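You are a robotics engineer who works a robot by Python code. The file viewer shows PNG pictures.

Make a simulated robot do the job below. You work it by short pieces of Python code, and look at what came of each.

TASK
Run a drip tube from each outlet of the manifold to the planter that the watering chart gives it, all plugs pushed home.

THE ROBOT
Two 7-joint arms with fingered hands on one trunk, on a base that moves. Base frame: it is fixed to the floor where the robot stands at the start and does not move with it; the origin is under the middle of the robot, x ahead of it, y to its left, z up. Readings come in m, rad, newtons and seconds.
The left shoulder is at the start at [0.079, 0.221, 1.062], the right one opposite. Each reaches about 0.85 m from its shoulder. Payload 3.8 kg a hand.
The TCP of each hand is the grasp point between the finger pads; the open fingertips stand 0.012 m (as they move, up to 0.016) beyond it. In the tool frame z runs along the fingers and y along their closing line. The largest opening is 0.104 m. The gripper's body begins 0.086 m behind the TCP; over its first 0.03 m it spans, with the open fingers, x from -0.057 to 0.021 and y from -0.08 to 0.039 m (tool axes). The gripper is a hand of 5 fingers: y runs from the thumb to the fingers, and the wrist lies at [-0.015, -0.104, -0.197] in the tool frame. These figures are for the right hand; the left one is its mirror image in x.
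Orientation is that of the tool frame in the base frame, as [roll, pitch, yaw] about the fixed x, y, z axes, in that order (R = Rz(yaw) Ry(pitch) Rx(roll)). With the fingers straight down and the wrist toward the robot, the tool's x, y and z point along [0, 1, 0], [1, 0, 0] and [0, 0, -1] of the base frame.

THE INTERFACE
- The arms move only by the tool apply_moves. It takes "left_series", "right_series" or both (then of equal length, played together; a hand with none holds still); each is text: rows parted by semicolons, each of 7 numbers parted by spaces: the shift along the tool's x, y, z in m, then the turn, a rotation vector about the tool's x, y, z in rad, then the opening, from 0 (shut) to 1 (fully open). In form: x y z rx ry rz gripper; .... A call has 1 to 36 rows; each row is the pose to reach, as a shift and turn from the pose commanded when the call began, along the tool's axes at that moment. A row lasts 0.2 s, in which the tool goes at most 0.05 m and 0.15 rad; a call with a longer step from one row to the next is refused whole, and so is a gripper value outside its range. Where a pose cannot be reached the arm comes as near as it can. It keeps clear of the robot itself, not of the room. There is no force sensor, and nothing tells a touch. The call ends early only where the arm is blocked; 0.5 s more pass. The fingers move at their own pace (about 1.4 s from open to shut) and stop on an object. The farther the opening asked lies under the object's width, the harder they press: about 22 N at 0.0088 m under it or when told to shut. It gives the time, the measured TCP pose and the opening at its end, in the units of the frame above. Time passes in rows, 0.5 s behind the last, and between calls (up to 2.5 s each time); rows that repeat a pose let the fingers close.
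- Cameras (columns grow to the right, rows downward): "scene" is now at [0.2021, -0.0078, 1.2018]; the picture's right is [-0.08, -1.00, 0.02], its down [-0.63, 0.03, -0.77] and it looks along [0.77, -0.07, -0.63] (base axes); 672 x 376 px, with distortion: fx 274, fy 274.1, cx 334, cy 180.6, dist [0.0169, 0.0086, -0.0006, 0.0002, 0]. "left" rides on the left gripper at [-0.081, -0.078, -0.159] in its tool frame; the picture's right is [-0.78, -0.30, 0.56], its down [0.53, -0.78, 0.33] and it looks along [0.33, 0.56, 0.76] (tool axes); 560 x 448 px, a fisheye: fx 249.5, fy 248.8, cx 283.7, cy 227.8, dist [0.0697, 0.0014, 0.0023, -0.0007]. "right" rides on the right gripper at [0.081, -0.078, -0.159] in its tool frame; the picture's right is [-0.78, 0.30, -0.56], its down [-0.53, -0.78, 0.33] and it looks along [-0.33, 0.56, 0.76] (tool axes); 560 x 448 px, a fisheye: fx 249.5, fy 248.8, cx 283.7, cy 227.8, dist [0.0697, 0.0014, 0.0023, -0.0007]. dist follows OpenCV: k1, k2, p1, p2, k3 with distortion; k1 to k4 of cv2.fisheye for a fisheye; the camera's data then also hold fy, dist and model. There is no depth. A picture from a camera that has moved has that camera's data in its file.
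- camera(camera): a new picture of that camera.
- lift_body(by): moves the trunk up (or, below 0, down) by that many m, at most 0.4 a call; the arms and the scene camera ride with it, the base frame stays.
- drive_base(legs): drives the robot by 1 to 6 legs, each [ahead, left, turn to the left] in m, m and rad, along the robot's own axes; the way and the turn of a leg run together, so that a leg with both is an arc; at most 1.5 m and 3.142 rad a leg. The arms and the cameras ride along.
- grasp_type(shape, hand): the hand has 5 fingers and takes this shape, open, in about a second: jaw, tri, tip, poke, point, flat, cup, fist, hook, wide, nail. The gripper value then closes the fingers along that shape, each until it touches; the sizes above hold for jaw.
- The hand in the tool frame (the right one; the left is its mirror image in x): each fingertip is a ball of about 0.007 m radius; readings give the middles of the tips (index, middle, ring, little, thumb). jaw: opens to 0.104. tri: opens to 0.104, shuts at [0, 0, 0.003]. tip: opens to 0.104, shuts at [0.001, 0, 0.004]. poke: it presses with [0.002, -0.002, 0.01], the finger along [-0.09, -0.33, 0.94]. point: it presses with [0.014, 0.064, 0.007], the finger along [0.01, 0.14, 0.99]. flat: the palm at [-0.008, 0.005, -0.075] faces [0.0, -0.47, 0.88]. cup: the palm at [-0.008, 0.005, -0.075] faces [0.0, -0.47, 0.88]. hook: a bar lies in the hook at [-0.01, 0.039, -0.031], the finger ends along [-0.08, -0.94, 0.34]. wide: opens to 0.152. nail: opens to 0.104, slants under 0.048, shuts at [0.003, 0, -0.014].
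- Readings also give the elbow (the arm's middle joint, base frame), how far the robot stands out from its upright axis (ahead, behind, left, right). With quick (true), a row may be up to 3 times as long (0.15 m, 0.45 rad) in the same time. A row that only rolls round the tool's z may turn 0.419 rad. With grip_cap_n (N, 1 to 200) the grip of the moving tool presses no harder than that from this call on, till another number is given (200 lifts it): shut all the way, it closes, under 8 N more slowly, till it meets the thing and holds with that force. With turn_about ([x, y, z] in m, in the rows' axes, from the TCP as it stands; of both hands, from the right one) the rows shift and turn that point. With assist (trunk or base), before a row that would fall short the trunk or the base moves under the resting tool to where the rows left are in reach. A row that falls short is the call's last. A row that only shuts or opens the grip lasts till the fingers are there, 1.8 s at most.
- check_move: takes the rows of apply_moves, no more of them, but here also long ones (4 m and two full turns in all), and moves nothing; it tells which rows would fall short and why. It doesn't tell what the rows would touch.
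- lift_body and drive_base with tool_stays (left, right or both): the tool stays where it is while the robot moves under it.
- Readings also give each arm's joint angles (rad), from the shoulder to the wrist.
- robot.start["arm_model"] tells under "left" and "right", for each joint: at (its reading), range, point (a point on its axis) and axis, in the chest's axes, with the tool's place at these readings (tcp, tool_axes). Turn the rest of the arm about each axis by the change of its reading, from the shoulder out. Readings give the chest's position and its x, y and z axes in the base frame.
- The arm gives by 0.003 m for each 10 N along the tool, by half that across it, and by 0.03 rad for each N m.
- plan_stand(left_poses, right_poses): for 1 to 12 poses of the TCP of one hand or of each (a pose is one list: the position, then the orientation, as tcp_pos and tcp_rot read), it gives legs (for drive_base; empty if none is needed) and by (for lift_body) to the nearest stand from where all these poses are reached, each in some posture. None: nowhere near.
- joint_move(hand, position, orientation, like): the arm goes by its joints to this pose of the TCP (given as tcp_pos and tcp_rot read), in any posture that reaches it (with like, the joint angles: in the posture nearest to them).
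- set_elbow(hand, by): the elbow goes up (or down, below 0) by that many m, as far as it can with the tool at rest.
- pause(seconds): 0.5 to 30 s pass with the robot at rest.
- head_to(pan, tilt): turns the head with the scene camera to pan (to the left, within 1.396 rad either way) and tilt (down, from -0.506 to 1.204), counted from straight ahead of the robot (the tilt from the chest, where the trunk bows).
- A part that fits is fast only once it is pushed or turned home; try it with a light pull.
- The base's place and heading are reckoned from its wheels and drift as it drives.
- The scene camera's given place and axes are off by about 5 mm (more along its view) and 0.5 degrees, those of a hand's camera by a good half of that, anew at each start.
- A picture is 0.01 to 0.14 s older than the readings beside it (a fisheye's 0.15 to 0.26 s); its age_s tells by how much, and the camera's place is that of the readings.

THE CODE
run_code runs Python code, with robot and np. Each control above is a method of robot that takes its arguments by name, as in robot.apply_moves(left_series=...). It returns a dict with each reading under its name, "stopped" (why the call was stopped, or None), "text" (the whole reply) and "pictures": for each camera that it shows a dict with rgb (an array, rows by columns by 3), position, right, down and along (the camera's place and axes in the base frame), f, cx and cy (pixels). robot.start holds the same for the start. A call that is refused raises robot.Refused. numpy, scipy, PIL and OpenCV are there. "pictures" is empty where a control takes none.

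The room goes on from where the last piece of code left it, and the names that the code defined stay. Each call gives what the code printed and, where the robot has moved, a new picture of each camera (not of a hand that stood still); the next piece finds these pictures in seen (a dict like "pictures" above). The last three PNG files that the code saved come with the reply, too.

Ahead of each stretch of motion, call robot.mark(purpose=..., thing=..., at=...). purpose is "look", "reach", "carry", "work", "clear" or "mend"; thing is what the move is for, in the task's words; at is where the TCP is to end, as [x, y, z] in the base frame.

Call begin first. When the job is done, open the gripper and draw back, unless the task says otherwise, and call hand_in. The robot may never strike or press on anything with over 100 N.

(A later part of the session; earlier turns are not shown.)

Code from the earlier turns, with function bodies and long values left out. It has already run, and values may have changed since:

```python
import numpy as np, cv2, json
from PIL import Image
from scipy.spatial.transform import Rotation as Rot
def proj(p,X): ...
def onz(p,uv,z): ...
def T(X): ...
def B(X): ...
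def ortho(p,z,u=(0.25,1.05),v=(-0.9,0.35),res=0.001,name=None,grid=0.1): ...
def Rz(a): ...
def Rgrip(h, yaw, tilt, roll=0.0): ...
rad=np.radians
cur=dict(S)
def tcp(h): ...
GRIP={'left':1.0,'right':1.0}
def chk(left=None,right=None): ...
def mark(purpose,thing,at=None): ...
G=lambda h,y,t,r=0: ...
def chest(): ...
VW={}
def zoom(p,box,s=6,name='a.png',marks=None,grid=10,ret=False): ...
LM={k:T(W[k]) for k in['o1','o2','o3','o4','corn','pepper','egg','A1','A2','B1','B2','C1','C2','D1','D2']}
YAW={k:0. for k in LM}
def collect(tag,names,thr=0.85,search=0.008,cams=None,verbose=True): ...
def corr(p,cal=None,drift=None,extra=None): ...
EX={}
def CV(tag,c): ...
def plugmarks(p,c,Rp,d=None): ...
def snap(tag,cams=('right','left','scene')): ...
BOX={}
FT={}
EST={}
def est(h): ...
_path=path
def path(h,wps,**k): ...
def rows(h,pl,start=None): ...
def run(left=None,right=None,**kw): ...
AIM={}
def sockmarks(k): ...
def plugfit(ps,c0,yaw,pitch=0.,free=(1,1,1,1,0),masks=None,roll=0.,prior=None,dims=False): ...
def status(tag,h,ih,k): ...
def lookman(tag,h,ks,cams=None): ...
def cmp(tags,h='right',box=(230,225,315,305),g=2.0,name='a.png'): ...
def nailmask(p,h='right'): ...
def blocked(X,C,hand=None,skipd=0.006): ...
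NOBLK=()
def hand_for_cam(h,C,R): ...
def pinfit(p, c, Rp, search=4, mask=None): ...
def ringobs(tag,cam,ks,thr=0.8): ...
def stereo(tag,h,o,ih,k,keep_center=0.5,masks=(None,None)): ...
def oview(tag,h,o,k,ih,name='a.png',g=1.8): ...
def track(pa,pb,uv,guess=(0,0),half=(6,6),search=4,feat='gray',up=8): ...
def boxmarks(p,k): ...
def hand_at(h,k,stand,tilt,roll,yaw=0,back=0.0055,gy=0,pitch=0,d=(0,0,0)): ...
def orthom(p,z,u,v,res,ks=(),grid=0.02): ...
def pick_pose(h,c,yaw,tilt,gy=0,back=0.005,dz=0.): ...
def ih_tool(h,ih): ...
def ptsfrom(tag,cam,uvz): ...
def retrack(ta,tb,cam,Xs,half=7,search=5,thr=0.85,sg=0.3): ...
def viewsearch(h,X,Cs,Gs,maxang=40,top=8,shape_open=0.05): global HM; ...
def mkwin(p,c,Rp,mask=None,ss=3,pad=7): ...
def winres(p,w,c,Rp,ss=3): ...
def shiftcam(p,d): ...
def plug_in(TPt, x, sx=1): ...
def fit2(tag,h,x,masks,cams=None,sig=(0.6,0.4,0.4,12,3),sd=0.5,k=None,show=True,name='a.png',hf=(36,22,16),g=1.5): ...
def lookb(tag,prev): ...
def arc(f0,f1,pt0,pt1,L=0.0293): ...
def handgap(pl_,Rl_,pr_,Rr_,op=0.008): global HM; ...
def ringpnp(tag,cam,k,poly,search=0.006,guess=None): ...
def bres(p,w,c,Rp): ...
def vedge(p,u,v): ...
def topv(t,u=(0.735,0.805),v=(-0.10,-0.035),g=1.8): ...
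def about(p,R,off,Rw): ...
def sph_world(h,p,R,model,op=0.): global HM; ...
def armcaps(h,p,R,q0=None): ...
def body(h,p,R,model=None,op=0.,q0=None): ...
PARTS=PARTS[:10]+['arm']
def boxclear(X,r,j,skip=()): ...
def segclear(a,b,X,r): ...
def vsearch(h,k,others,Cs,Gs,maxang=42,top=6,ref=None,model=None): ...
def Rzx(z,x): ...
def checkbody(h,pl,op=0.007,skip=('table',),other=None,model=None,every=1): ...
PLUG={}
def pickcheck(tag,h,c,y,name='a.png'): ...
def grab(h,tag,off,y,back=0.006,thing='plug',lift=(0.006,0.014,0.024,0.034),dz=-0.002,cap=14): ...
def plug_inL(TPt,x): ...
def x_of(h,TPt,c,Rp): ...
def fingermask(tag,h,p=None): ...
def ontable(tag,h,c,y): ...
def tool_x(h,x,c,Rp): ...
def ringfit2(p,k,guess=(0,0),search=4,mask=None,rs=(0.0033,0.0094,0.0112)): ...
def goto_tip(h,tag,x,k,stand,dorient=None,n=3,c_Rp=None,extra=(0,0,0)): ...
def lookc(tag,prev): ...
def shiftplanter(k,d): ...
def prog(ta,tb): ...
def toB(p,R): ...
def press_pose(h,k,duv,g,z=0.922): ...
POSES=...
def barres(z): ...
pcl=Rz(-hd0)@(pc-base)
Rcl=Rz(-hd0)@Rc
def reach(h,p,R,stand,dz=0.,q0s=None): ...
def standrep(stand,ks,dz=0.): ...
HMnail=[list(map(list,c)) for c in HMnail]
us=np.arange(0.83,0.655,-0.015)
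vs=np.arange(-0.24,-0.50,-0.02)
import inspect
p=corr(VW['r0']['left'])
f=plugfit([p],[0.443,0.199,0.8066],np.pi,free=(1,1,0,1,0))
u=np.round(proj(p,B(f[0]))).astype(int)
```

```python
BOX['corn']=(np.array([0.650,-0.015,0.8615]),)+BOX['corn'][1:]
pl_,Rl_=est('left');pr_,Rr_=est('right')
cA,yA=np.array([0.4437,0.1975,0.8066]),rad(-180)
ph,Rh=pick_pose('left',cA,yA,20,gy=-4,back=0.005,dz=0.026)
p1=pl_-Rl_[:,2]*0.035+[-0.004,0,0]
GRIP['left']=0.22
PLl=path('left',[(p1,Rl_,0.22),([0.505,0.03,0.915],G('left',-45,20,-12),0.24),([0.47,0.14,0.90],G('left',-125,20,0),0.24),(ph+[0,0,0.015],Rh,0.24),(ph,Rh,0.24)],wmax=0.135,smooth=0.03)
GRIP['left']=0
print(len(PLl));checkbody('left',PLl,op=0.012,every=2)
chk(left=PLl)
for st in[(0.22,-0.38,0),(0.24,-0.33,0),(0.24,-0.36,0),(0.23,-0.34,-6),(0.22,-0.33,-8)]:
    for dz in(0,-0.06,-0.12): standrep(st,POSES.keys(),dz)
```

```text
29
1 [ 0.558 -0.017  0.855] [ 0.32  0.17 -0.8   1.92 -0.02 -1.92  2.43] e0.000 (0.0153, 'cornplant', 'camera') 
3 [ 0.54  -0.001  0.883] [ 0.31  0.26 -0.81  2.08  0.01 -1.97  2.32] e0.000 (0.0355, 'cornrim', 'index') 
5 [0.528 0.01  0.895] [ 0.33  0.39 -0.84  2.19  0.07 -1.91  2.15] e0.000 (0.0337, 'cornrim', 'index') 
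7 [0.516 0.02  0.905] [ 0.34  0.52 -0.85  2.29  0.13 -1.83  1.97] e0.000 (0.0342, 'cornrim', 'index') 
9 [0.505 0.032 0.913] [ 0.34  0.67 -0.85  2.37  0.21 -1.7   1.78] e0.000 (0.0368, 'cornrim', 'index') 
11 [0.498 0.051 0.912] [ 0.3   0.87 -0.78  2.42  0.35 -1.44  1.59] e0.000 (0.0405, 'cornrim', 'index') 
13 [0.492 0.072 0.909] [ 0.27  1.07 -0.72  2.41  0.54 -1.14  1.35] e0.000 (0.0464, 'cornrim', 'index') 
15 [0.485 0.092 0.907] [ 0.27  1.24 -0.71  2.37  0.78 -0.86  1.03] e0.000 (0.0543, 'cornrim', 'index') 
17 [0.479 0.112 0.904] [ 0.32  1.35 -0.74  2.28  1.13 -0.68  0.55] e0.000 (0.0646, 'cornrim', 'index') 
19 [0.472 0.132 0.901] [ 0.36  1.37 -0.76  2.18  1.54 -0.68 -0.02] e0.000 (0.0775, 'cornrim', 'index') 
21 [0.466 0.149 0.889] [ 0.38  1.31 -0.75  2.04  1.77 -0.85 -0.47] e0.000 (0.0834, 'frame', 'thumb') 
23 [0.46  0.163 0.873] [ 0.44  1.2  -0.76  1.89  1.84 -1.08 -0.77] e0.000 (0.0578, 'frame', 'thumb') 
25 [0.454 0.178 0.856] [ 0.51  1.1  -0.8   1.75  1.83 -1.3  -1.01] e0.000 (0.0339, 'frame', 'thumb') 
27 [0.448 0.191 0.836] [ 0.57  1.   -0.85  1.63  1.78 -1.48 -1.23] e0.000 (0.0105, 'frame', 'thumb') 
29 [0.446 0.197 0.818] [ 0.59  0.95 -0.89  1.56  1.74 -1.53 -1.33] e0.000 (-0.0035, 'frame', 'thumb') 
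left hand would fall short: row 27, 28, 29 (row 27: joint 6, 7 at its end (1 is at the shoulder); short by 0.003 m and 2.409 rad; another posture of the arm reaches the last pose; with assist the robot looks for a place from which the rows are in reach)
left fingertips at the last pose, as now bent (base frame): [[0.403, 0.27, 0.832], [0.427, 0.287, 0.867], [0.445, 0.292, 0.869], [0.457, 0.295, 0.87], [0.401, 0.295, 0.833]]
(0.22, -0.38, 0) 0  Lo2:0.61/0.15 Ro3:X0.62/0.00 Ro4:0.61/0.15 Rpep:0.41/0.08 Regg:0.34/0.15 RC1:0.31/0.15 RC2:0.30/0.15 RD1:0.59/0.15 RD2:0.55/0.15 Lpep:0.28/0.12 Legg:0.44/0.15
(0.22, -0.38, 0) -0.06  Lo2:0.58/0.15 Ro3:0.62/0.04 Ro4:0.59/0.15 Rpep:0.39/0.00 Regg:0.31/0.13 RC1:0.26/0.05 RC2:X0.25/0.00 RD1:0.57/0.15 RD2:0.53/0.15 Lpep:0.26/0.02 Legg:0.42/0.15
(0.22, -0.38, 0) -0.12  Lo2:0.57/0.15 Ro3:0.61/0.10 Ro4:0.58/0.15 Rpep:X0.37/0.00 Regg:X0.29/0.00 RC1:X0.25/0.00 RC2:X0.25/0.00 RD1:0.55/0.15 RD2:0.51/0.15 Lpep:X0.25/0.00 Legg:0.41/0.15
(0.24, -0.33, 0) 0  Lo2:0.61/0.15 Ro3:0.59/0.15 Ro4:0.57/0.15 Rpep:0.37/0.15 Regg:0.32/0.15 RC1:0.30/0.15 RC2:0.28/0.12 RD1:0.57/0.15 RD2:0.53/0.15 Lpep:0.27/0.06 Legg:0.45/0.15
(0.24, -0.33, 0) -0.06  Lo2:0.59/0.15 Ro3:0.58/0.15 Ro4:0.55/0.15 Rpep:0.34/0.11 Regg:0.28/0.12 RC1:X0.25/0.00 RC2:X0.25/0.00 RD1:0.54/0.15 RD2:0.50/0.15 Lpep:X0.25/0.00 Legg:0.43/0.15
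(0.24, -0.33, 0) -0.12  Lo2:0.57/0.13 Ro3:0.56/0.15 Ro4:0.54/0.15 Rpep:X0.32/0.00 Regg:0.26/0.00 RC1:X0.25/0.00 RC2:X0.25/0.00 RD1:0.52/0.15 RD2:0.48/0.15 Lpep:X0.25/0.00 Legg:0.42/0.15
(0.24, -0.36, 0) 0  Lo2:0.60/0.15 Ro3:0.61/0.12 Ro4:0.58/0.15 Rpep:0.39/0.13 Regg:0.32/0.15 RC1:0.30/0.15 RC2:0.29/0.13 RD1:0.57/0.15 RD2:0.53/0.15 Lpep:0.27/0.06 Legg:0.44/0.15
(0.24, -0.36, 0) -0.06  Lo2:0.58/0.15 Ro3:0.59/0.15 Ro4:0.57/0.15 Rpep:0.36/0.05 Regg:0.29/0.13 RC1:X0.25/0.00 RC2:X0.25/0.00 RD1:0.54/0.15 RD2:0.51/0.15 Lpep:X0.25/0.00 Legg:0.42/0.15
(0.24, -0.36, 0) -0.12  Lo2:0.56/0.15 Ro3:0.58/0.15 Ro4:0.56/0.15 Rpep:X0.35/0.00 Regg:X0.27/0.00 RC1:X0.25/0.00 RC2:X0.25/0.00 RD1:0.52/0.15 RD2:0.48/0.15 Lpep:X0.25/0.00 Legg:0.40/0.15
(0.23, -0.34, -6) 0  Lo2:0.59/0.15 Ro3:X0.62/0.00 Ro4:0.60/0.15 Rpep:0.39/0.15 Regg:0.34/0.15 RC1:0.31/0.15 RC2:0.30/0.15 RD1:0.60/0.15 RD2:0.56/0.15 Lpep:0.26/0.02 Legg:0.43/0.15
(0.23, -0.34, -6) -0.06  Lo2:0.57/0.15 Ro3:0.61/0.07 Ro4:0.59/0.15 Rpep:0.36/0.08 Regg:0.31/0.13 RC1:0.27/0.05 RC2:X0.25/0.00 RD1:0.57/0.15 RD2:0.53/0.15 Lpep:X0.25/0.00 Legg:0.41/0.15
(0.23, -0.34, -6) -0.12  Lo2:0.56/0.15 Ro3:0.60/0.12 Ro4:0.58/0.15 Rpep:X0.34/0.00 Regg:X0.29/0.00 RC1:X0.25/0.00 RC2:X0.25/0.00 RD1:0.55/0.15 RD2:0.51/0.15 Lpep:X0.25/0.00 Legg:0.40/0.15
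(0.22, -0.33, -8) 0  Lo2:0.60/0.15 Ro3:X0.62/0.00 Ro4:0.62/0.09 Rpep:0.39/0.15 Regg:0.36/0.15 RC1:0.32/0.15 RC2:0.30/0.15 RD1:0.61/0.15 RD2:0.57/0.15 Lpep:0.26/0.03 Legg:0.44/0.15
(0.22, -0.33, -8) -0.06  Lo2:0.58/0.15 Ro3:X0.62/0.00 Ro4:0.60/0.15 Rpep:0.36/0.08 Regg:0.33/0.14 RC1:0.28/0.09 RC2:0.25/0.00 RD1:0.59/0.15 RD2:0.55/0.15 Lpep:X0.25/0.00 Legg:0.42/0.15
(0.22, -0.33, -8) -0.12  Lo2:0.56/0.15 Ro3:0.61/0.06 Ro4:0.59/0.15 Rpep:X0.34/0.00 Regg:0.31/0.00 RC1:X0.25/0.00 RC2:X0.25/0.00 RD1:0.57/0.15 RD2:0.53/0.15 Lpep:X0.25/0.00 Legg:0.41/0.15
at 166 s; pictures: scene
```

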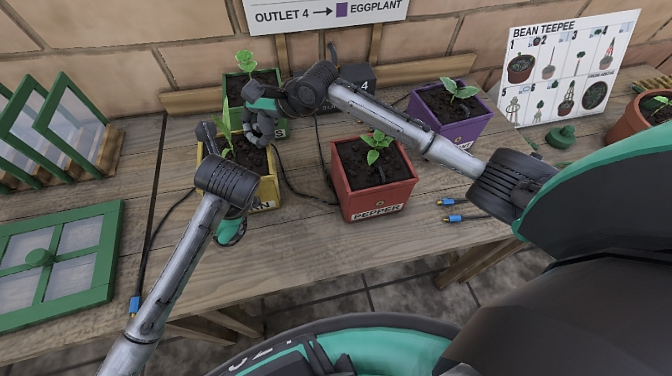

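```python
BOX['frame']=(np.array([0.462+0.12,0.242+0.21,0.8095]),np.array([0.12,0.21,0.0095]),0)
for gy in(0,-4,-8):
  for bk in(0.003,0.005,0.007):
    print(gy,bk,[ (t,boxclear(*sph_world('left',*pick_pose('left',cA,yA,t,gy=gy,back=bk,dz=0.0),HMnail,0.0125),skip=('table',))) for t in(12,16,20)])
GRIP['left']=0.22
for vias in ([([0.505,0.03,0.915],G('left',-45,20,-25),0.24),([0.48,0.14,0.90],G('left',-125,10,-15),0.24)],
             [([0.515,0.05,0.90],G('left',-45,15,-15),0.24),([0.50,0.15,0.88],G('left',-125,5,-10),0.24)],
             [([0.505,0.05,0.915],G('left',-45,20,0),0.24),([0.47,0.16,0.90],G('left',-125,20,15),0.24)]):
    PLl=path('left',[(p1,Rl_,0.22)]+vias+[(ph+[0,0,0.015],Rh,0.24),(ph,Rh,0.24)],wmax=0.135,smooth=0.03)
    print(len(PLl));checkbody('left',PLl,op=0.012,every=5);chk(left=PLl)
GRIP['left']=0
```

```text
0 0.003 [(12, (0.0011, 'frame', 'thumb')), (16, (-0.0002, 'frame', 'thumb')), (20, (-0.0015, 'frame', 'thumb'))]
0 0.005 [(12, (-0.0008, 'frame', 'thumb')), (16, (-0.0015, 'frame', 'thumb')), (20, (-0.0027, 'frame', 'thumb'))]
0 0.007 [(12, (-0.0028, 'frame', 'thumb')), (16, (-0.0035, 'frame', 'thumb')), (20, (-0.0042, 'frame', 'thumb'))]
-4 0.003 [(12, (-0.0017, 'frame', 'thumb')), (16, (-0.0024, 'frame', 'thumb')), (20, (-0.003, 'frame', 'thumb'))]
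-4 0.005 [(12, (-0.0036, 'frame', 'thumb')), (16, (-0.0042, 'frame', 'thumb')), (20, (-0.0049, 'frame', 'thumb'))]
-4 0.007 [(12, (-0.0054, 'frame', 'thumb')), (16, (-0.006, 'frame', 'thumb')), (20, (-0.0065, 'frame', 'thumb'))]
-8 0.003 [(12, (-0.0042, 'frame', 'thumb')), (16, (-0.0047, 'frame', 'thumb')), (20, (-0.0052, 'frame', 'thumb'))]
-8 0.005 [(12, (-0.0057, 'frame', 'thumb')), (16, (-0.0061, 'frame', 'thumb')), (20, (-0.0064, 'frame', 'thumb'))]
-8 0.007 [(12, (-0.0067, 'frame', 'thumb')), (16, (-0.0067, 'frame', 'thumb')), (20, (-0.0066, 'frame', 'thumb'))]
29
1 [ 0.558 -0.017  0.855] [ 0.32  0.17 -0.8   1.92 -0.02 -1.92  2.43] e0.000 (0.0153, 'cornplant', 'camera') 
6 [0.521 0.016 0.901] [ 0.3   0.45 -0.73  2.23  0.25 -1.85  1.99] e0.000 (0.0333, 'cornrim', 'index') 
11 [0.499 0.054 0.912] [ 0.3   0.75 -0.61  2.3   0.62 -1.57  1.39] e0.000 (0.0352, 'cornrim', 'index') 
16 [0.488 0.104 0.905] [ 0.33  0.97 -0.57  2.23  0.97 -1.32  0.65] e0.000 (0.0473, 'cornrim', 'index') 
21 [0.474 0.149 0.889] [ 0.36  1.07 -0.58  2.07  1.33 -1.25 -0.19] e0.000 (0.0778, 'cornrim', 'index') 
26 [0.453 0.185 0.847] [ 0.43  0.96 -0.65  1.72  1.64 -1.5  -1.05] e0.000 (0.0409, 'frame', 'thumb') 
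29 [0.446 0.197 0.818] [ 0.48  0.89 -0.71  1.56  1.64 -1.61 -1.32] e0.000 (0.0079, 'frame', 'thumb') 
left hand would fall short: row 27, 28, 29 (row 27: joint 6, 7 at its end (1 is at the shoulder); short by 0.003 m and 2.409 rad; another posture of the arm reaches the last pose; with assist the robot looks for a place from which the rows are in reach)
left fingertips at the last pose, as now bent (base frame): [[0.403, 0.27, 0.832], [0.427, 0.287, 0.867], [0.445, 0.292, 0.869], [0.457, 0.295, 0.87], [0.401, 0.295, 0.833]]
29
1 [ 0.558 -0.017  0.855] [ 0.32  0.17 -0.8   1.92 -0.02 -1.92  2.43] e0.000 (0.0151, 'cornplant', 'camera') 
6 [0.528 0.027 0.891] [ 0.34  0.46 -0.8   2.19  0.16 -1.87  2.  ] e0.000 (0.0322, 'cornrim', 'index') 
11 [0.512 0.069 0.896] [ 0.37  0.79 -0.77  2.3   0.43 -1.55  1.44] e0.000 (0.0394, 'cornrim', 'index') 
16 [0.505 0.115 0.887] [ 0.4   1.06 -0.74  2.23  0.81 -1.15  0.72] e0.000 (0.049, 'cornrim', 'index') 
21 [0.491 0.157 0.873] [ 0.48  1.16 -0.78  2.05  1.33 -1.03 -0.23] e0.000 (0.0745, 'cornrim', 'index') 
26 [0.457 0.187 0.843] [ 0.55  1.04 -0.82  1.71  1.73 -1.39 -1.09] e0.000 (0.0356, 'frame', 'thumb') 
29 [0.446 0.197 0.818] [ 0.58  0.95 -0.87  1.56  1.73 -1.53 -1.33] e0.000 (0.0079, 'frame', 'thumb') 
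left hand would fall short: row 27, 28, 29 (row 27: joint 6, 7 at its end (1 is at the shoulder); short by 0.004 m and 2.409 rad; another posture of the arm reaches the last pose; with assist the robot looks for a place from which the rows are in reach)
left fingertips at the last pose, as now bent (base frame): [[0.403, 0.27, 0.832], [0.427, 0.287, 0.867], [0.445, 0.292, 0.869], [0.457, 0.295, 0.87], [0.401, 0.295, 0.833]]
29
1 [ 0.558 -0.016  0.855] [ 0.32  0.17 -0.8   1.92 -0.02 -1.92  2.43] e0.000 (0.0156, 'cornplant', 'camera') 
6 [0.523 0.025 0.899] [ 0.35  0.48 -0.93  2.24 -0.02 -1.89  2.09] e0.000 (0.0364, 'cornrim', 'index') 
11 [0.499 0.068 0.912] [ 0.34  0.98 -0.97  2.48  0.05 -1.39  1.76] e0.000 (0.0536, 'cornrim', 'index') 
16 [0.483 0.121 0.905] [ 0.34  1.51 -0.96  2.37  0.37 -0.35  1.29] e0.000 (0.0814, 'cornrim', 'index') 
21 [0.466 0.166 0.89 ] [ 0.48  1.46 -0.98  2.    2.29 -0.62 -1.04] e0.000 (0.081, 'frame', 'thumb') 
26 [0.451 0.189 0.847] [ 0.69  1.13 -1.03  1.68  1.96 -1.29 -1.23] e0.000 (0.0354, 'frame', 'thumb') 
29 [0.446 0.197 0.818] [ 0.74  1.01 -1.1   1.56  1.84 -1.44 -1.35] e0.000 (0.0079, 'frame', 'thumb') 
left hand would fall short: row 27, 28, 29 (row 27: joint 6, 7 at its end (1 is at the shoulder); short by 0.004 m and 2.409 rad; another posture of the arm reaches the last pose; with assist the robot looks for a place from which the rows are in reach)
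left fingertips at the last pose, as now bent (base frame): [[0.403, 0.27, 0.832], [0.427, 0.287, 0.867], [0.445, 0.292, 0.869], [0.457, 0.295, 0.87], [0.401, 0.295, 0.833]]
at 169 s; pictures: scene
```

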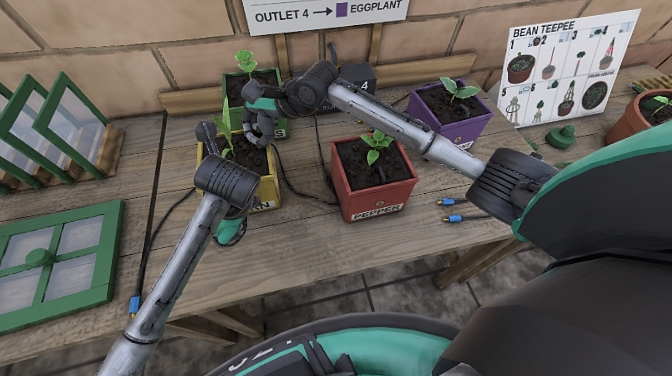

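```python
for gy in(3,5,8):
  for bk in(0.003,0.005):
    print(gy,bk,[ (t,boxclear(*sph_world('left',*pick_pose('left',cA,yA,t,gy=gy,back=bk,dz=0.0),HMnail,0.0125),skip=('table',))[0]) for t in(12,16,20,23)])
ph,Rh=pick_pose('left',cA,yA,20,gy=5,back=0.005,dz=0.026)
GRIP['left']=0.22
vias=[([0.505,0.03,0.915],G('left',-45,20,-20),0.24),([0.47,0.14,0.895],G('left',-120,14,-8),0.24)]
PLl=path('left',[(p1,Rl_,0.22)]+vias+[(ph+[0,0,0.015],Rh,0.24),(ph,Rh,0.24)],wmax=0.135,smooth=0.03)
GRIP['left']=0
print([round(float(np.linalg.norm(Rot.from_matrix(Rl_.T@R).as_rotvec())),2) for _,R,_ in PLl])
```

```text
3 0.003 [(12, 0.0029), (16, 0.0015), (20, 0.0001), (23, -0.001)]
3 0.005 [(12, 0.0013), (16, -0.0001), (20, -0.0014), (23, -0.0025)]
5 0.003 [(12, 0.0042), (16, 0.0027), (20, 0.0013), (23, 0.0002)]
5 0.005 [(12, 0.0025), (16, 0.0011), (20, -0.0003), (23, -0.0014)]
8 0.003 [(12, 0.0061), (16, 0.0047), (20, 0.0033), (23, 0.0022)]
8 0.005 [(12, 0.0044), (16, 0.003), (20, 0.0015), (23, 0.0004)]
[0.01, 0.05, 0.15, 0.27, 0.4, 0.53, 0.66, 0.79, 0.92, 1.05, 1.18, 1.3, 1.43, 1.56, 1.69, 1.82, 1.95, 2.08, 2.21, 2.33, 2.45, 2.58, 2.7, 2.82, 2.94, 3.06, 3.13, 3.13]
at 169 s; pictures: none, as the robot has not moved
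```

```python
def plugbox(k): return (LM[k]-Rz(YAW[k])[:,0]*0.016,np.array([0.016,0.0062,0.0062]),YAW[k])
BOX['p_o1']=plugbox('o1');BOX['p_beans']=plugbox('beans')
def allclear(X,r,j,skip=()):
    out=[]
    for k,(c,e,y) in BOX.items():
        if k in skip: continue
        q=np.abs((X-c)@Rz(y))-e;d=np.linalg.norm(np.maximum(q,0),axis=1)+np.minimum(q.max(1),0)-r;i=d.argmin();out.append((round(float(d[i]),4),k,PARTS[j[i]]))
    return sorted(out)
for t in(14,18,22):
  for ro in(0,6,12):
    for gy in(0,5):
      print(t,ro,gy,allclear(*sph_world('left',*hand_at('left','o2',-0.012,t,ro,back=0.005,gy=gy),HMnail,0.011))[:4])
```

```text
14 0 0 [(-0.0044, 'p_o1', 'index'), (0.0097, 'man', 'index'), (0.0321, 'wall', 'camera'), (0.0397, 'valve', 'camera')]
14 0 5 [(-0.0043, 'p_o1', 'index'), (0.0079, 'man', 'thumb'), (0.0249, 'wall', 'camera'), (0.0367, 'valve', 'camera')]
14 6 0 [(-0.0039, 'p_o1', 'index'), (0.0097, 'man', 'index'), (0.0321, 'wall', 'camera'), (0.0408, 'table', 'thumb')]
14 6 5 [(-0.0038, 'p_o1', 'index'), (0.0079, 'man', 'thumb'), (0.0249, 'wall', 'camera'), (0.0408, 'table', 'thumb')]
14 12 0 [(-0.0013, 'p_o1', 'index'), (0.0097, 'man', 'index'), (0.0321, 'wall', 'camera'), (0.0365, 'table', 'thumb')]
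14 12 5 [(-0.0012, 'p_o1', 'index'), (0.0079, 'man', 'thumb'), (0.0249, 'wall', 'camera'), (0.0365, 'table', 'thumb')]
18 0 0 [(-0.0044, 'p_o1', 'index'), (0.0098, 'man', 'index'), (0.0436, 'valve', 'camera'), (0.0441, 'wall', 'camera')]
18 0 5 [(-0.0042, 'p_o1', 'index'), (0.008, 'man', 'thumb'), (0.0368, 'wall', 'camera'), (0.0401, 'valve', 'camera')]
18 6 0 [(-0.0039, 'p_o1', 'index'), (0.0098, 'man', 'index'), (0.0406, 'table', 'thumb'), (0.0441, 'wall', 'camera')]
18 6 5 [(-0.0037, 'p_o1', 'index'), (0.008, 'man', 'thumb'), (0.0368, 'wall', 'camera'), (0.0406, 'table', 'thumb')]
18 12 0 [(-0.0013, 'p_o1', 'index'), (0.0098, 'man', 'index'), (0.0363, 'table', 'thumb'), (0.0441, 'wall', 'camera')]
18 12 5 [(-0.0012, 'p_o1', 'index'), (0.008, 'man', 'thumb'), (0.0363, 'table', 'thumb'), (0.0368, 'wall', 'camera')]
22 0 0 [(-0.0044, 'p_o1', 'index'), (0.01, 'man', 'index'), (0.0447, 'table', 'index'), (0.0488, 'valve', 'camera')]
22 0 5 [(-0.0042, 'p_o1', 'index'), (0.0081, 'man', 'thumb'), (0.0447, 'table', 'index'), (0.0449, 'valve', 'camera')]
22 6 0 [(-0.0039, 'p_o1', 'index'), (0.01, 'man', 'index'), (0.0404, 'table', 'thumb'), (0.053, 'valve', 'thumb')]
22 6 5 [(-0.0037, 'p_o1', 'index'), (0.0081, 'man', 'thumb'), (0.0404, 'table', 'thumb'), (0.049, 'wall', 'camera')]
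22 12 0 [(-0.0013, 'p_o1', 'index'), (0.01, 'man', 'index'), (0.0361, 'table', 'thumb'), (0.0496, 'eggrim', 'wrist')]
22 12 5 [(-0.0012, 'p_o1', 'index'), (0.0081, 'man', 'thumb'), (0.0361, 'table', 'thumb'), (0.044, 'eggrim', 'wrist')]
at 169 s; pictures: none, as the robot has not moved
```

```python
for t in(18,22):
  for ro in(6,12,16,20,25):
      P_,R_=hand_at('left','o2',-0.012,t,ro,back=0.005)
      print(t,ro,[allclear(*sph_world('left',P_,R_,HMnail,op))[0][0] for op in(0.006,0.0095)],allclear(*sph_world('left',P_,R_,HMnail,0.007))[1:4],[ '%.3f/%.2f'%(o[3],-o[1]) for o in [reach('left',P_,R_,st,dz) for st,dz in(((0.24,-0.36,0),0),((0.24,-0.36,0),-0.06),((0.235,-0.38,-3),-0.04))]])
print(PARTS);print(HMnail if len(str(HMnail))<3000 else str(HMnail)[:3000])
```

```text
18 6 [0.0001, -0.0027] [(0.0098, 'man', 'index'), (0.041, 'table', 'thumb'), (0.0441, 'wall', 'camera')] ['0.607/0.15', '0.587/0.15', '0.579/0.15']
18 12 [0.0016, -0.0005] [(0.0098, 'man', 'index'), (0.037, 'table', 'thumb'), (0.0441, 'wall', 'camera')] ['0.618/0.14', '0.597/0.15', '0.589/0.15']
18 16 [0.0034, 0.0018] [(0.0098, 'man', 'index'), (0.0343, 'table', 'thumb'), (0.0393, 'eggrim', 'wrist')] ['0.623/0.06', '0.605/0.15', '0.597/0.15']
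18 20 [0.0055, 0.0043] [(0.0098, 'man', 'index'), (0.0256, 'eggrim', 'wrist'), (0.0297, 'egg', 'wrist')] ['0.618/0.08', '0.612/0.15', '0.604/0.15']
18 25 [0.0084, 0.0076] [(0.0084, 'eggrim', 'wrist'), (0.0098, 'man', 'index'), (0.0126, 'egg', 'wrist')] ['0.618/0.09', '0.622/0.06', '0.614/0.15']
22 6 [0.0001, -0.0027] [(0.01, 'man', 'index'), (0.0408, 'table', 'thumb'), (0.053, 'valve', 'thumb')] ['0.599/0.15', '0.578/0.15', '0.570/0.15']
22 12 [0.0016, -0.0005] [(0.01, 'man', 'index'), (0.0368, 'table', 'thumb'), (0.0496, 'eggrim', 'wrist')] ['0.611/0.15', '0.589/0.15', '0.581/0.15']
22 16 [0.0034, 0.0018] [(0.01, 'man', 'index'), (0.0342, 'table', 'thumb'), (0.0362, 'eggrim', 'wrist')] ['0.619/0.13', '0.596/0.15', '0.588/0.15']
22 20 [0.0055, 0.0043] [(0.01, 'man', 'index'), (0.0228, 'eggrim', 'wrist'), (0.0266, 'egg', 'wrist')] ['0.622/0.06', '0.604/0.15', '0.596/0.15']
22 25 [0.0061, 0.0061] [(0.0082, 'p_o1', 'index'), (0.0099, 'egg', 'wrist'), (0.01, 'man', 'index')] ['0.618/0.08', '0.613/0.14', '0.605/0.15']
['index', 'thumb', 'middle', 'ring', 'little', 'palm', 'palm', 'palm', 'wrist', 'camera', 'arm']
[[[0.0026, 0.013, -0.0135, 0.007], [0.003, 0.03, -0.0168, 0.008], [0.006, 0.041, -0.035, 0.009], [0.011, 0.03, -0.072, 0.012]], [[0.002, -0.014, -0.015, 0.008], [0, -0.034, -0.0168, 0.009], [-0.001, -0.038, -0.0534, 0.011], [0.004, -0.03, -0.078, 0.017], [0.0, -0.03, -0.1, 0.018]], [[-0.01, 0.03, -0.072, 0.012], [-0.013, 0.028, -0.034, 0.009], [-0.009, 0.0035, -0.0346, 0.0075], [-0.008, -0.004, -0.057, 0.007]], [[-0.028, 0.027, -0.075, 0.012], [-0.028, 0.015, -0.037, 0.009], [-0.026, -0.006, -0.047, 0.008], [-0.025, -0.0065, -0.064, 0.007]], [[-0.046, 0.02, -0.08, 0.012], [-0.044, 0.01, -0.045, 0.009], [-0.04, -0.008, -0.052, 0.008], [-0.0355, -0.007, -0.069, 0.007]],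 [[0.011, 0.028, -0.074, 0.012], [0.005, -0.005, -0.098, 0.014], [0.0, -0.035, -0.115, 0.016]], [[-0.046, 0.02, -0.08, 0.012], [-0.043, -0.01, -0.098, 0.014], [-0.032, -0.035, -0.115, 0.016]], [[-0.015, 0.028, -0.074, 0.012], [-0.015, -0.005, -0.098, 0.016], [-0.015, -0.035, -0.115, 0.018]], [[-0.015, -0.058, -0.136, 0.034], [-0.015, -0.104, -0.197, 0.036]], [[0.085, -0.086, -0.17, 0.024], [0.0, -0.09, -0.175, 0.008]]]
at 169 s; pictures: none, as the robot has not moved
```

```python
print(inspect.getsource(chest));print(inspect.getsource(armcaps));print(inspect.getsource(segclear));print(pcl,NOBLK)
p=corr(VW['r0']['scene'])
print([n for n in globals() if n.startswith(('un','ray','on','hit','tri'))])
```

```text
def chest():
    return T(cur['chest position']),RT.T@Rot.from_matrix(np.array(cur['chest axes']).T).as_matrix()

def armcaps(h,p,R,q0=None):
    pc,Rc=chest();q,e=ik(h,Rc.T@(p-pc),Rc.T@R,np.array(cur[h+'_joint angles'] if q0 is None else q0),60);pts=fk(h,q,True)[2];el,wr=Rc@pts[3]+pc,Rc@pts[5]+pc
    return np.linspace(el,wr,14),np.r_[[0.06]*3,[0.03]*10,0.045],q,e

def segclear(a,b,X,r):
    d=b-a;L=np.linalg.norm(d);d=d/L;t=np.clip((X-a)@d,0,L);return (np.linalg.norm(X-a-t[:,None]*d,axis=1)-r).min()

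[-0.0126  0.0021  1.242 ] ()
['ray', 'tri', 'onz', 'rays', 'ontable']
at 169 s; pictures: none, as the robot has not moved
```

```python
_chest=chest
def fake(stand,dz):
    global chest
    Rb=Rz(rad(stand[2]));chest=lambda:(np.array([stand[0],stand[1],0])+Rb@(pcl+[0,0,dz]),Rb@Rcl)
def unfake():
    global chest
    chest=_chest
import time;t0=time.time()
fake((0.24,-0.36,0),-0.05)
try:
    oth=[hand_at('left','o2',s,22,14) for s in(0.012,-0.012)]
    Cs=[(u,v,z) for u in(0.62,0.68,0.74,0.80,0.86) for v in(-0.50,-0.44,-0.40,-0.2,-0.16) for z in(0.87,0.91,0.95,1.0)]
    Gs=[(y,t,r) for y in(30,60,90,120) for t in(0,20,40,60) for r in(-20,0,20,40)]
    vsearch('right','o2',oth,Cs,Gs,maxang=48,top=8,ref=(np.array([0.65,-0.5,1.0]),G('right',100,25)))
finally: unfake()
print(time.time()-t0)
Image.fromarray(np.hstack([ortho(corr(VW['r0']['scene']),0.8016,(0.35,1.05),(-1.1,0.3),0.001)])).save('a.png')
```

```text
1.0357511043548584
at 169 s; pictures: a.png
```

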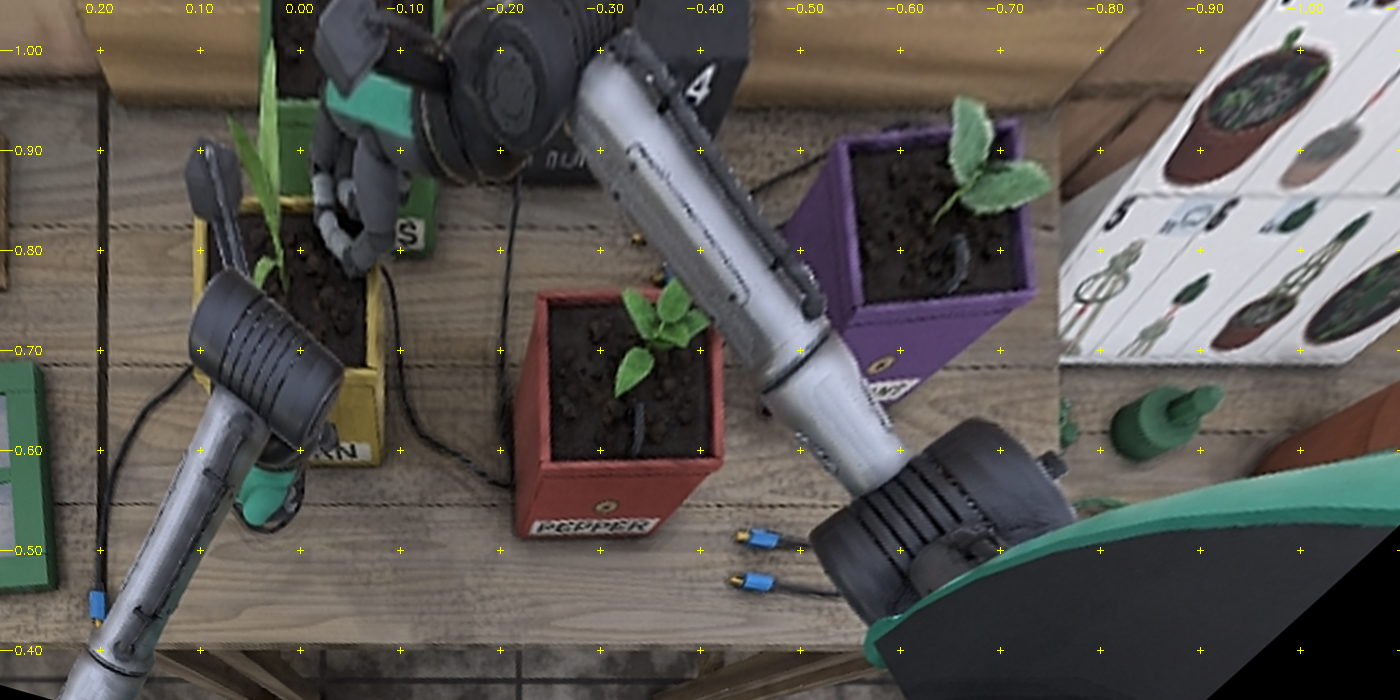

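```python
ph,Rh=pick_pose('left',cA,yA,20,gy=5,back=0.004,dz=0.026)
GRIP['left']=0.22
vias=[([0.505,0.03,0.915],G('left',-45,20,-20),0.24),([0.47,0.14,0.895],G('left',-120,14,-8),0.23)]
PLl=path('left',[(p1,Rl_,0.22)]+vias+[(ph+[0,0,0.015],Rh,0.23),(ph,Rh,0.23)],wmax=0.135,smooth=0.03)
GRIP['left']=0
def _rows(h,pl,start=None):
    p0,R0=start if start is not None else tcp(h);out=[];prev=np.zeros(3)
    for p,R,g in pl:
        v=Rot.from_matrix(R0.T@R).as_rotvec();n=np.linalg.norm(v)
        if n>1e-6:
            w=v-2*np.pi*v/n
            if np.linalg.norm(w-prev)<np.linalg.norm(v-prev): v=w
        prev=v;out.append(' '.join('%.5f'%x for x in np.r_[R0.T@(p-p0),v,g]))
    return '; '.join(out)
PLl=[(pl_,Rl_,0.22)]+PLl
PLr=[(pr_,Rr_,0.)]+path('right',[(pr_+[0,-0.005,0.05],Rr_,0),([0.62,-0.15,1.05],G('right',108,20),0),([0.54,-0.31,1.08],G('right',100,12),0)],n=len(PLl)-11)
PLr+=[PLr[-1]]*(len(PLl)-len(PLr))
print(len(PLl),len(PLr));checkbody('right',PLr,every=3);chk(left=PLl,right=PLr)
```

```text
29 29
1 [ 0.684 -0.053  0.904] [ 0.59  0.55 -0.7   1.7   0.87 -0.99  0.55] e0.000 (-0.0156, 'cornrim', 'thumb') 
4 [ 0.679 -0.064  0.948] [ 0.63  0.6  -0.67  1.81  0.89 -1.1   0.62] e0.000 (0.0135, 'cornplant', 'index') 
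7 [ 0.654 -0.101  0.998] [ 0.61  0.73 -0.59  2.03  0.9  -1.23  0.74] e0.000 (0.0514, 'cornplant', 'index') 
10 [ 0.624 -0.147  1.041] [ 0.57  0.89 -0.47  2.24  0.96 -1.34  0.85] e0.000 (0.0741, 'pepperplant', 'little') 
13 [ 0.592 -0.205  1.06 ] [ 0.38  1.14 -0.23  2.4   1.08 -1.31  0.9 ] e0.000 (0.0661, 'pepperplant', 'thumb') 
16 [ 0.561 -0.267  1.072] [-0.21  1.17  0.44  2.51  1.18 -1.35  0.81] e0.007 (0.0737, 'pepperplant', 'index') 
19 [ 0.54 -0.31  1.08] [-0.34  0.97  0.7   2.51  1.2  -1.51  0.66] e0.033 (0.0817, 'pepperplant', 'index') 
22 [ 0.54 -0.31  1.08] [-0.34  0.97  0.7   2.51  1.2  -1.51  0.66] e0.033 (0.0817, 'pepperplant', 'index') 
25 [ 0.54 -0.31  1.08] [-0.34  0.97  0.7   2.51  1.2  -1.51  0.66] e0.033 (0.0817, 'pepperplant', 'index') 
28 [ 0.54 -0.31  1.08] [-0.34  0.97  0.7   2.51  1.2  -1.51  0.66] e0.033 (0.0817, 'pepperplant', 'index') 
29 [ 0.54 -0.31  1.08] [-0.34  0.97  0.7   2.51  1.2  -1.51  0.66] e0.033 (0.0817, 'pepperplant', 'index') 
right hand would fall short: row 17, 18, 19, 20, 21, 22, 23, 24, 25, 26, 27, 28, 29 (row 17: joint 4 at its end (1 is at the shoulder); short by 0.023 m and 0.017 rad; the last pose is in reach with the trunk moved by 0.1 m; with assist the robot looks for a place from which the rows are in reach)
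left fingertips at the last pose, as now bent (base frame): [[0.404, 0.27, 0.832], [0.425, 0.29, 0.867], [0.442, 0.298, 0.869], [0.453, 0.303, 0.87], [0.398, 0.294, 0.833]]
right fingertips at the last pose, as now bent (base frame): [[0.595, -0.196, 1.093], [0.598, -0.217, 1.133], [0.602, -0.235, 1.137], [0.607, -0.247, 1.139], [0.588, -0.201, 1.094]]
at 171 s; pictures: scene
```

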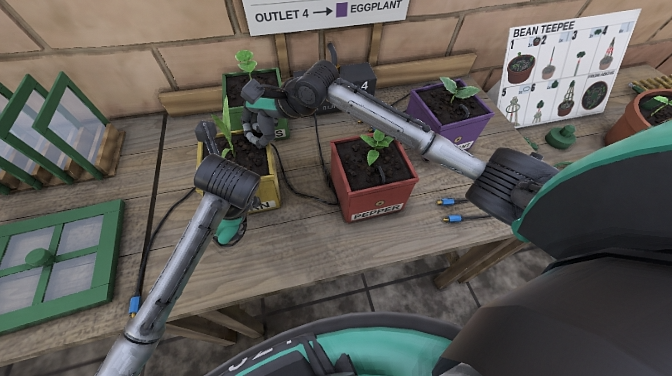

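```python
PLr=[(pr_,Rr_,0.)]+path('right',[(pr_+[0,-0.005,0.05],Rr_,0),([0.66,-0.15,1.04],G('right',108,18),0),([0.615,-0.335,1.06],G('right',100,10),0)],n=15)
PLr+=[PLr[-1]]*(len(PLl)-len(PLr))
checkbody('right',PLr[:16],every=3)
mark('clear','plug in the CORN planter',p1)
run(left=PLl[:4],right=PLr[:4],grip_cap_n=14) if False else None
r=robot.check_move(left_series=rows('left',PLl),right_series=rows('right',PLr));print(r['text'][:300])
```

```text
1 [ 0.684 -0.053  0.904] [ 0.59  0.55 -0.7   1.7   0.87 -0.99  0.55] e0.000 (-0.0156, 'cornrim', 'thumb') 
4 [ 0.681 -0.069  0.956] [ 0.64  0.61 -0.66  1.82  0.89 -1.12  0.63] e0.000 (0.0187, 'cornplant', 'index') 
7 [ 0.667 -0.125  1.015] [ 0.65  0.77 -0.57  2.03  0.91 -1.29  0.74] e0.000 (0.0753, 'cornplant', 'index') 
10 [ 0.648 -0.197  1.045] [ 0.57  0.99 -0.41  2.19  1.01 -1.34  0.78] e0.000 (0.055, 'pepperplant', 'thumb') 
13 [ 0.629 -0.279  1.054] [ 0.15  1.36 -0.01  2.29  1.2  -1.15  0.78] e0.000 (0.0561, 'pepperplant', 'thumb') 
16 [ 0.615 -0.335  1.06 ] [-0.29  1.2   0.52  2.32  1.2  -1.28  0.62] e0.000 (0.0638, 'pepperplant', 'index') 
every row is in reach
left fingertips at the last pose, as now bent (base frame): [[0.404, 0.27, 0.832], [0.425, 0.29, 0.867], [0.442, 0.298, 0.869], [0.453, 0.303, 0.87], [0.398, 0.294, 0.833]]
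right fingertips at the last pose, as now bent (base frame): [[0.673, -0.205, 1.072], [0.676, -0.225, 1.1
at 172 s; pictures: scene
```

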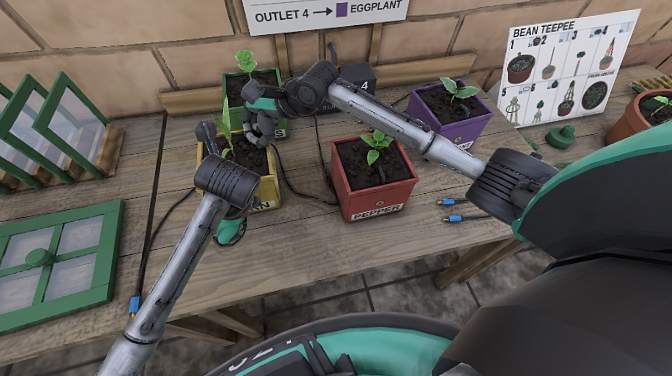

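```python
mark('clear','plug in the CORN planter',p1)
GRIP['left']=0.22
L1=[(pl_,Rl_,0.22)]+path('left',[(p1+[-0.004,0.004,0.006],Rl_,0.22)],n=3)
R1=[(pr_,Rr_,0.)]+path('right',[(pr_+[0,-0.01,0.06],Rr_,0)],n=3)
run(left=L1,right=R1,grip_cap_n=14)
snap('r1');FT['r1']={x:np.array(cur[x+'_fingertips']) for x in('left','right')}
p=corr(VW['r1']['left']);u=np.round(proj(p,B(LM['corn']))).astype(int)
zoom(dict(p,rgb=np.clip(p['rgb']*1.4,0,255).astype(np.uint8)),(u[0]-80,u[1]-60,u[0]+40,u[1]+60),7)
```

```text
left t=174.6 p=[ 0.5421 -0.0025  0.8851] gap=0.0238 q=[0.421, 0.307, -0.878, 2.053, 0.164, -2.009, 2.574] err=[ 0.2726 -0.2376  0.8333] rerr=[-0.0004  0.      0.0017]
  tips [-0.0022, 0.0197, -0.0141] [-0.0027, -0.0198, -0.0156]
right t=174.6 p=[ 0.6856 -0.0608  0.9626] gap=0.0000 q=[0.661, 0.586, -0.658, 1.798, 0.918, -1.124, 0.606] err=[ 1.4654  2.472  -0.9816] rerr=[ 0.0009 -0.0002  0.0027]
  tips [0.0048, 0.003, -0.0137] [0.0025, -0.0046, -0.0155]
at 176 s; pictures: scene, right, left, a.png
```

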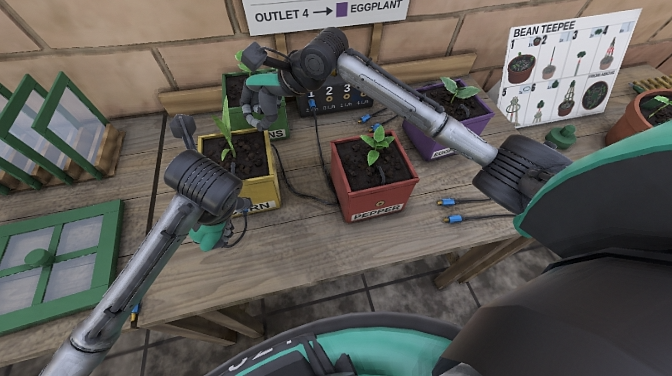

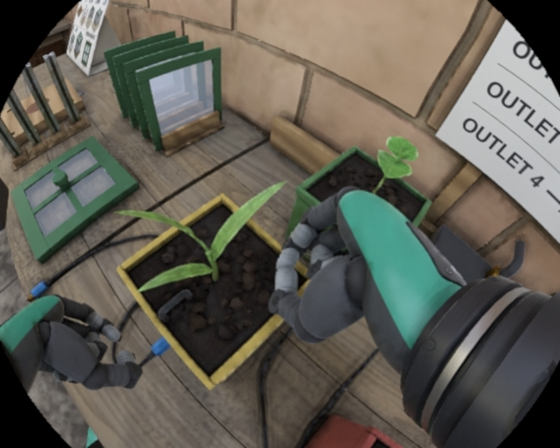

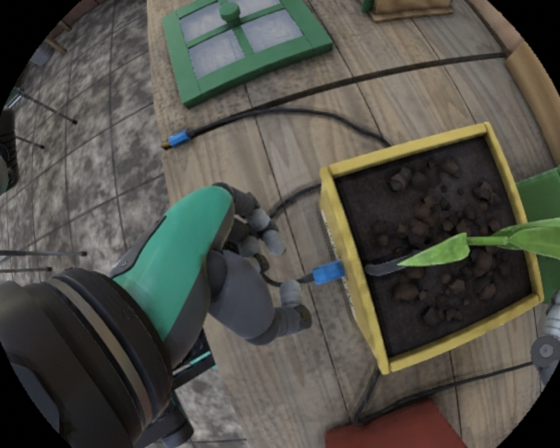

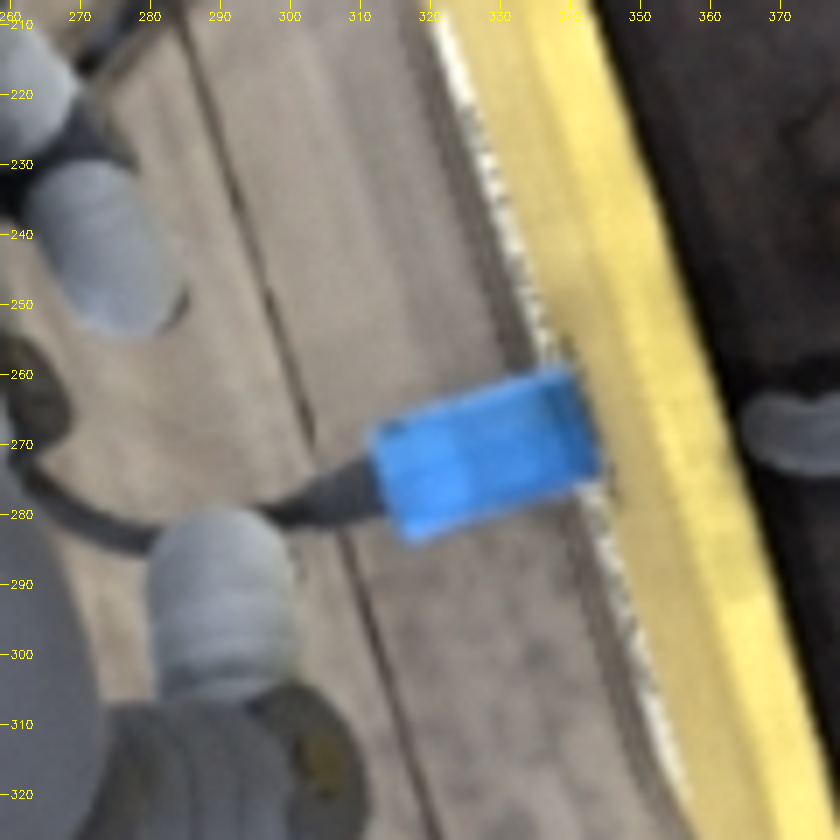

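```python
EST['right']=tcp('right')
vias=[([0.505,0.04,0.912],G('left',-48,18,-16),0.23),([0.47,0.14,0.895],G('left',-120,14,-8),0.23)]
PLl=path('left',vias+[(ph+[0,0,0.015],Rh,0.23),(ph,Rh,0.23)],wmax=0.14,smooth=0.03)
PLr=path('right',[([0.66,-0.15,1.04],G('right',108,18),0),([0.615,-0.335,1.06],G('right',100,10),0)],n=14)
PLr+=[PLr[-1]]*(len(PLl)-len(PLr))
print(len(PLl));checkbody('left',PLl,op=0.012,every=5)
mark('reach','free plug of the CORN tube',ph)
run(left=PLl,right=PLr)
EST.pop('left',None)
snap('r2');FT['r2']={x:np.array(cur[x+'_fingertips']) for x in('left','right')}
p=corr(VW['r2']['left']);f=plugfit([p],cA,yA,free=(1,1,0,1,0),masks=[fingermask('r2','left',p)]);print(f[0],np.degrees(f[1]),f[-1])
u=np.round(proj(p,B(f[0]))).astype(int);zoom(dict(p,rgb=np.clip(p['rgb']*1.3,0,255).astype(np.uint8)),(u[0]-70,u[1]-60,u[0]+50,u[1]+70),7,marks=plugmarks(p,f[0],Rz(f[1])))
```

```text
26
1 [ 0.54  -0.001  0.885] [ 0.42  0.32 -0.89  2.07  0.17 -2.    2.55] e0.000 (0.0325, 'cornrim', 'thumb') 
6 [0.516 0.028 0.904] [ 0.47  0.64 -0.92  2.28  0.34 -1.79  2.05] e0.000 (0.0353, 'cornrim', 'index') 
11 [0.494 0.071 0.907] [ 0.47  1.03 -0.87  2.38  0.61 -1.31  1.44] e0.000 (0.0444, 'cornrim', 'index') 
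16 [0.476 0.124 0.898] [ 0.51  1.3  -0.87  2.27  1.13 -0.88  0.5 ] e0.000 (0.0681, 'cornrim', 'index') 
21 [0.458 0.167 0.865] [ 0.54  1.24 -0.89  1.94  1.75 -1.03 -0.65] e0.000 (0.0693, 'frame', 'thumb') 
26 [0.445 0.196 0.818] [ 0.59  1.04 -0.94  1.62  1.83 -1.38 -1.24] e0.000 (0.0124, 'frame', 'thumb') 
left t=181.6 p=[0.4469 0.1964 0.8193] gap=0.0238 q=[0.578, 1.031, -0.911, 1.606, 1.817, -1.4, -1.241] err=[1.968  0.3161 1.078 ] rerr=[-0.0016  0.0008 -0.0026]
  tips [-0.0022, 0.0197, -0.0141] [-0.0027, -0.0198, -0.0156]
right t=181.6 p=[ 0.6164 -0.3366  1.0602] gap=0.0000 q=[-0.216, 1.154, 0.478, 2.313, 1.185, -1.337, 0.588] err=[ 1.3718 -1.6461  0.2   ] rerr=[-0.002   0.0082  0.0033]
  tips [0.0048, 0.003, -0.0137] [0.0025, -0.0046, -0.0155]
[0.4421 0.2005 0.8066] -180.75252800963486 0.7904950225190457
at 183 s; pictures: scene, right, left, a.png
```

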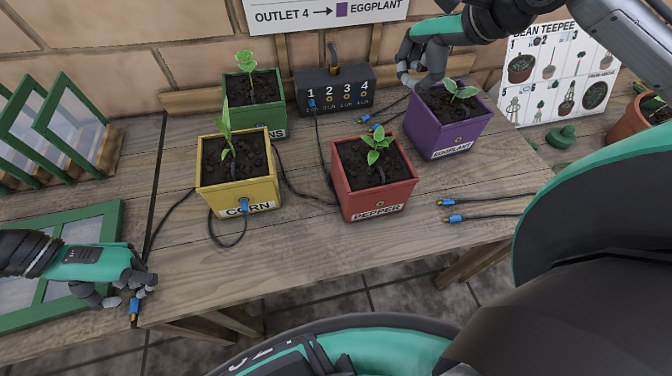

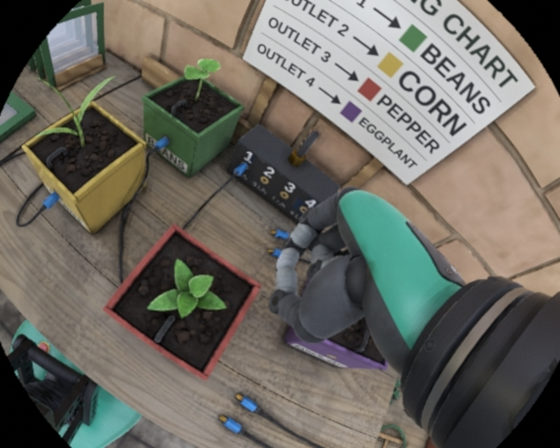

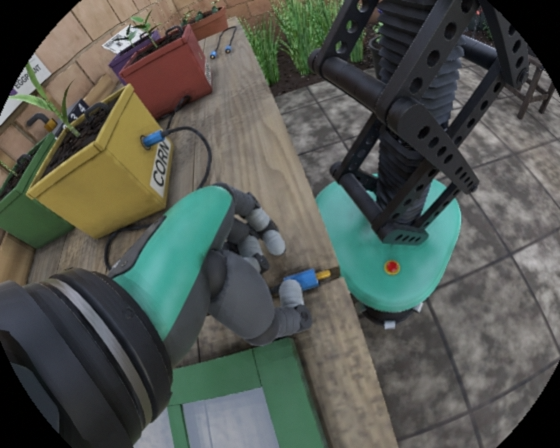

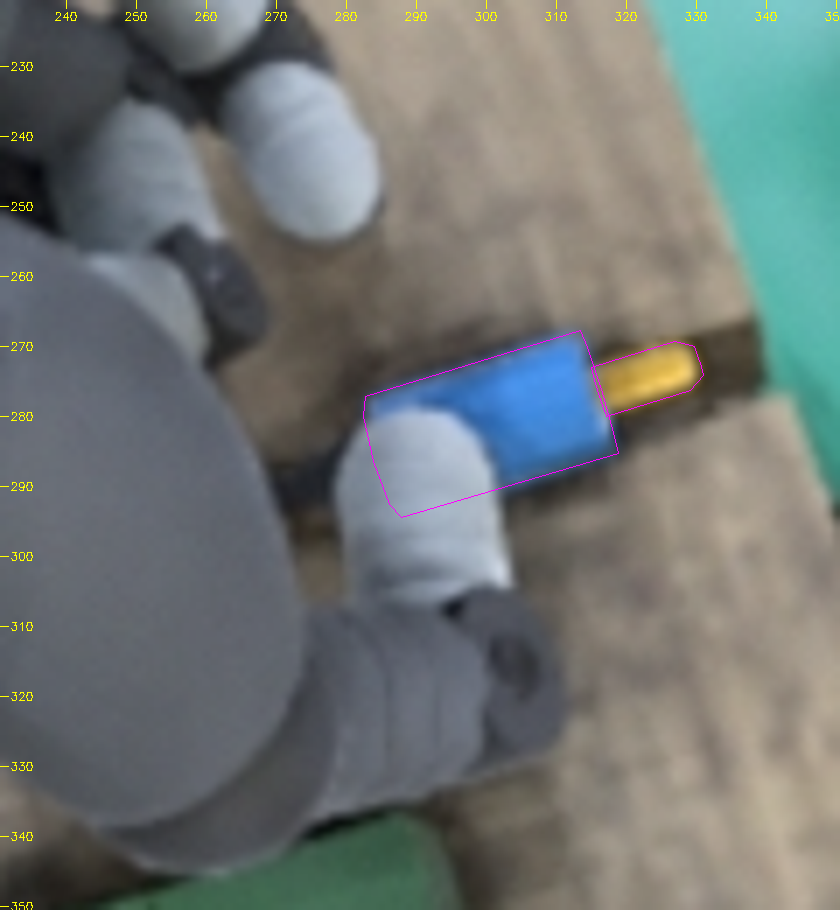

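```python
print('lid corner',T(onz(p,(293,337),0.819)),T(onz(p,(250,348),0.819)),T(onz(p,(327,440),0.819)))
cA,yA=f[0].copy(),f[1];cA[2]=0.8086
lc=T(onz(p,(293,337),0.819));BOX['frame']=(np.array([lc[0]+0.12,lc[1]+0.21,0.8095]),np.array([0.12,0.21,0.0095]),0)
pg,Rg=pick_pose('left',cA,yA,20,gy=5,back=0.004,dz=0.0015)
print(pg,est('left')[0],boxclear(*sph_world('left',pg,Rg,HMnail,0.0119),skip=('table',)))
```

```text
lid corner [0.4564 0.2442 0.819 ] [0.4894 0.2444 0.819 ] [0.4511 0.3174 0.819 ]
[0.4433 0.1991 0.7957] [0.4469 0.1964 0.8193] (-0.0022, 'frame', 'thumb')
at 183 s; pictures: none, as the robot has not moved
```

```python
for gy,bk,t in((5,0.003,20),(7,0.003,20),(7,0.002,19),(8,0.003,19)):
    pg,Rg=pick_pose('left',cA+[0,-0.0005,0],yA,t,gy=gy,back=bk,dz=0.0);print(gy,bk,t,boxclear(*sph_world('left',pg,Rg,HMnail,0.0103),skip=('table',)))
pg,Rg=pick_pose('left',cA+[0,-0.0005,0],yA,19.5,gy=7,back=0.0028,dz=0.0015)
mark('reach','free plug of the CORN tube',pg)
run(left=path('left',[(pg+[0,0,0.012],Rg,0.198),(pg,Rg,0.198)],n=4,smooth=0.005))
cA[2]=0.8066
c2,y2,off=pickcheck('r3','left',cA,yA)
```

```text
5 0.003 20 (-0.001, 'frame', 'thumb')
7 0.003 20 (0.0003, 'frame', 'thumb')
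7 0.002 19 (0.0013, 'frame', 'thumb')
8 0.003 19 (0.0011, 'frame', 'thumb')
left t=184.1 p=[0.4435 0.199  0.7935] gap=0.0201 q=[0.538, 1.016, -0.916, 1.562, 1.803, -1.349, -1.285] err=[ 1.221   0.4541 -2.1973] rerr=[-0.0052 -0.0009 -0.0011]
  tips [-0.0025, 0.0174, -0.013] [-0.0027, -0.0175, -0.0159]
plug moved [-0.3016  1.3094  0.    ] yaw -182.23132822863676 pinch-plug (along,left,up) [-4.1  2.3  1.4] tips z [0.8067 0.8093]
at 185 s; pictures: scene, left, a.png
```

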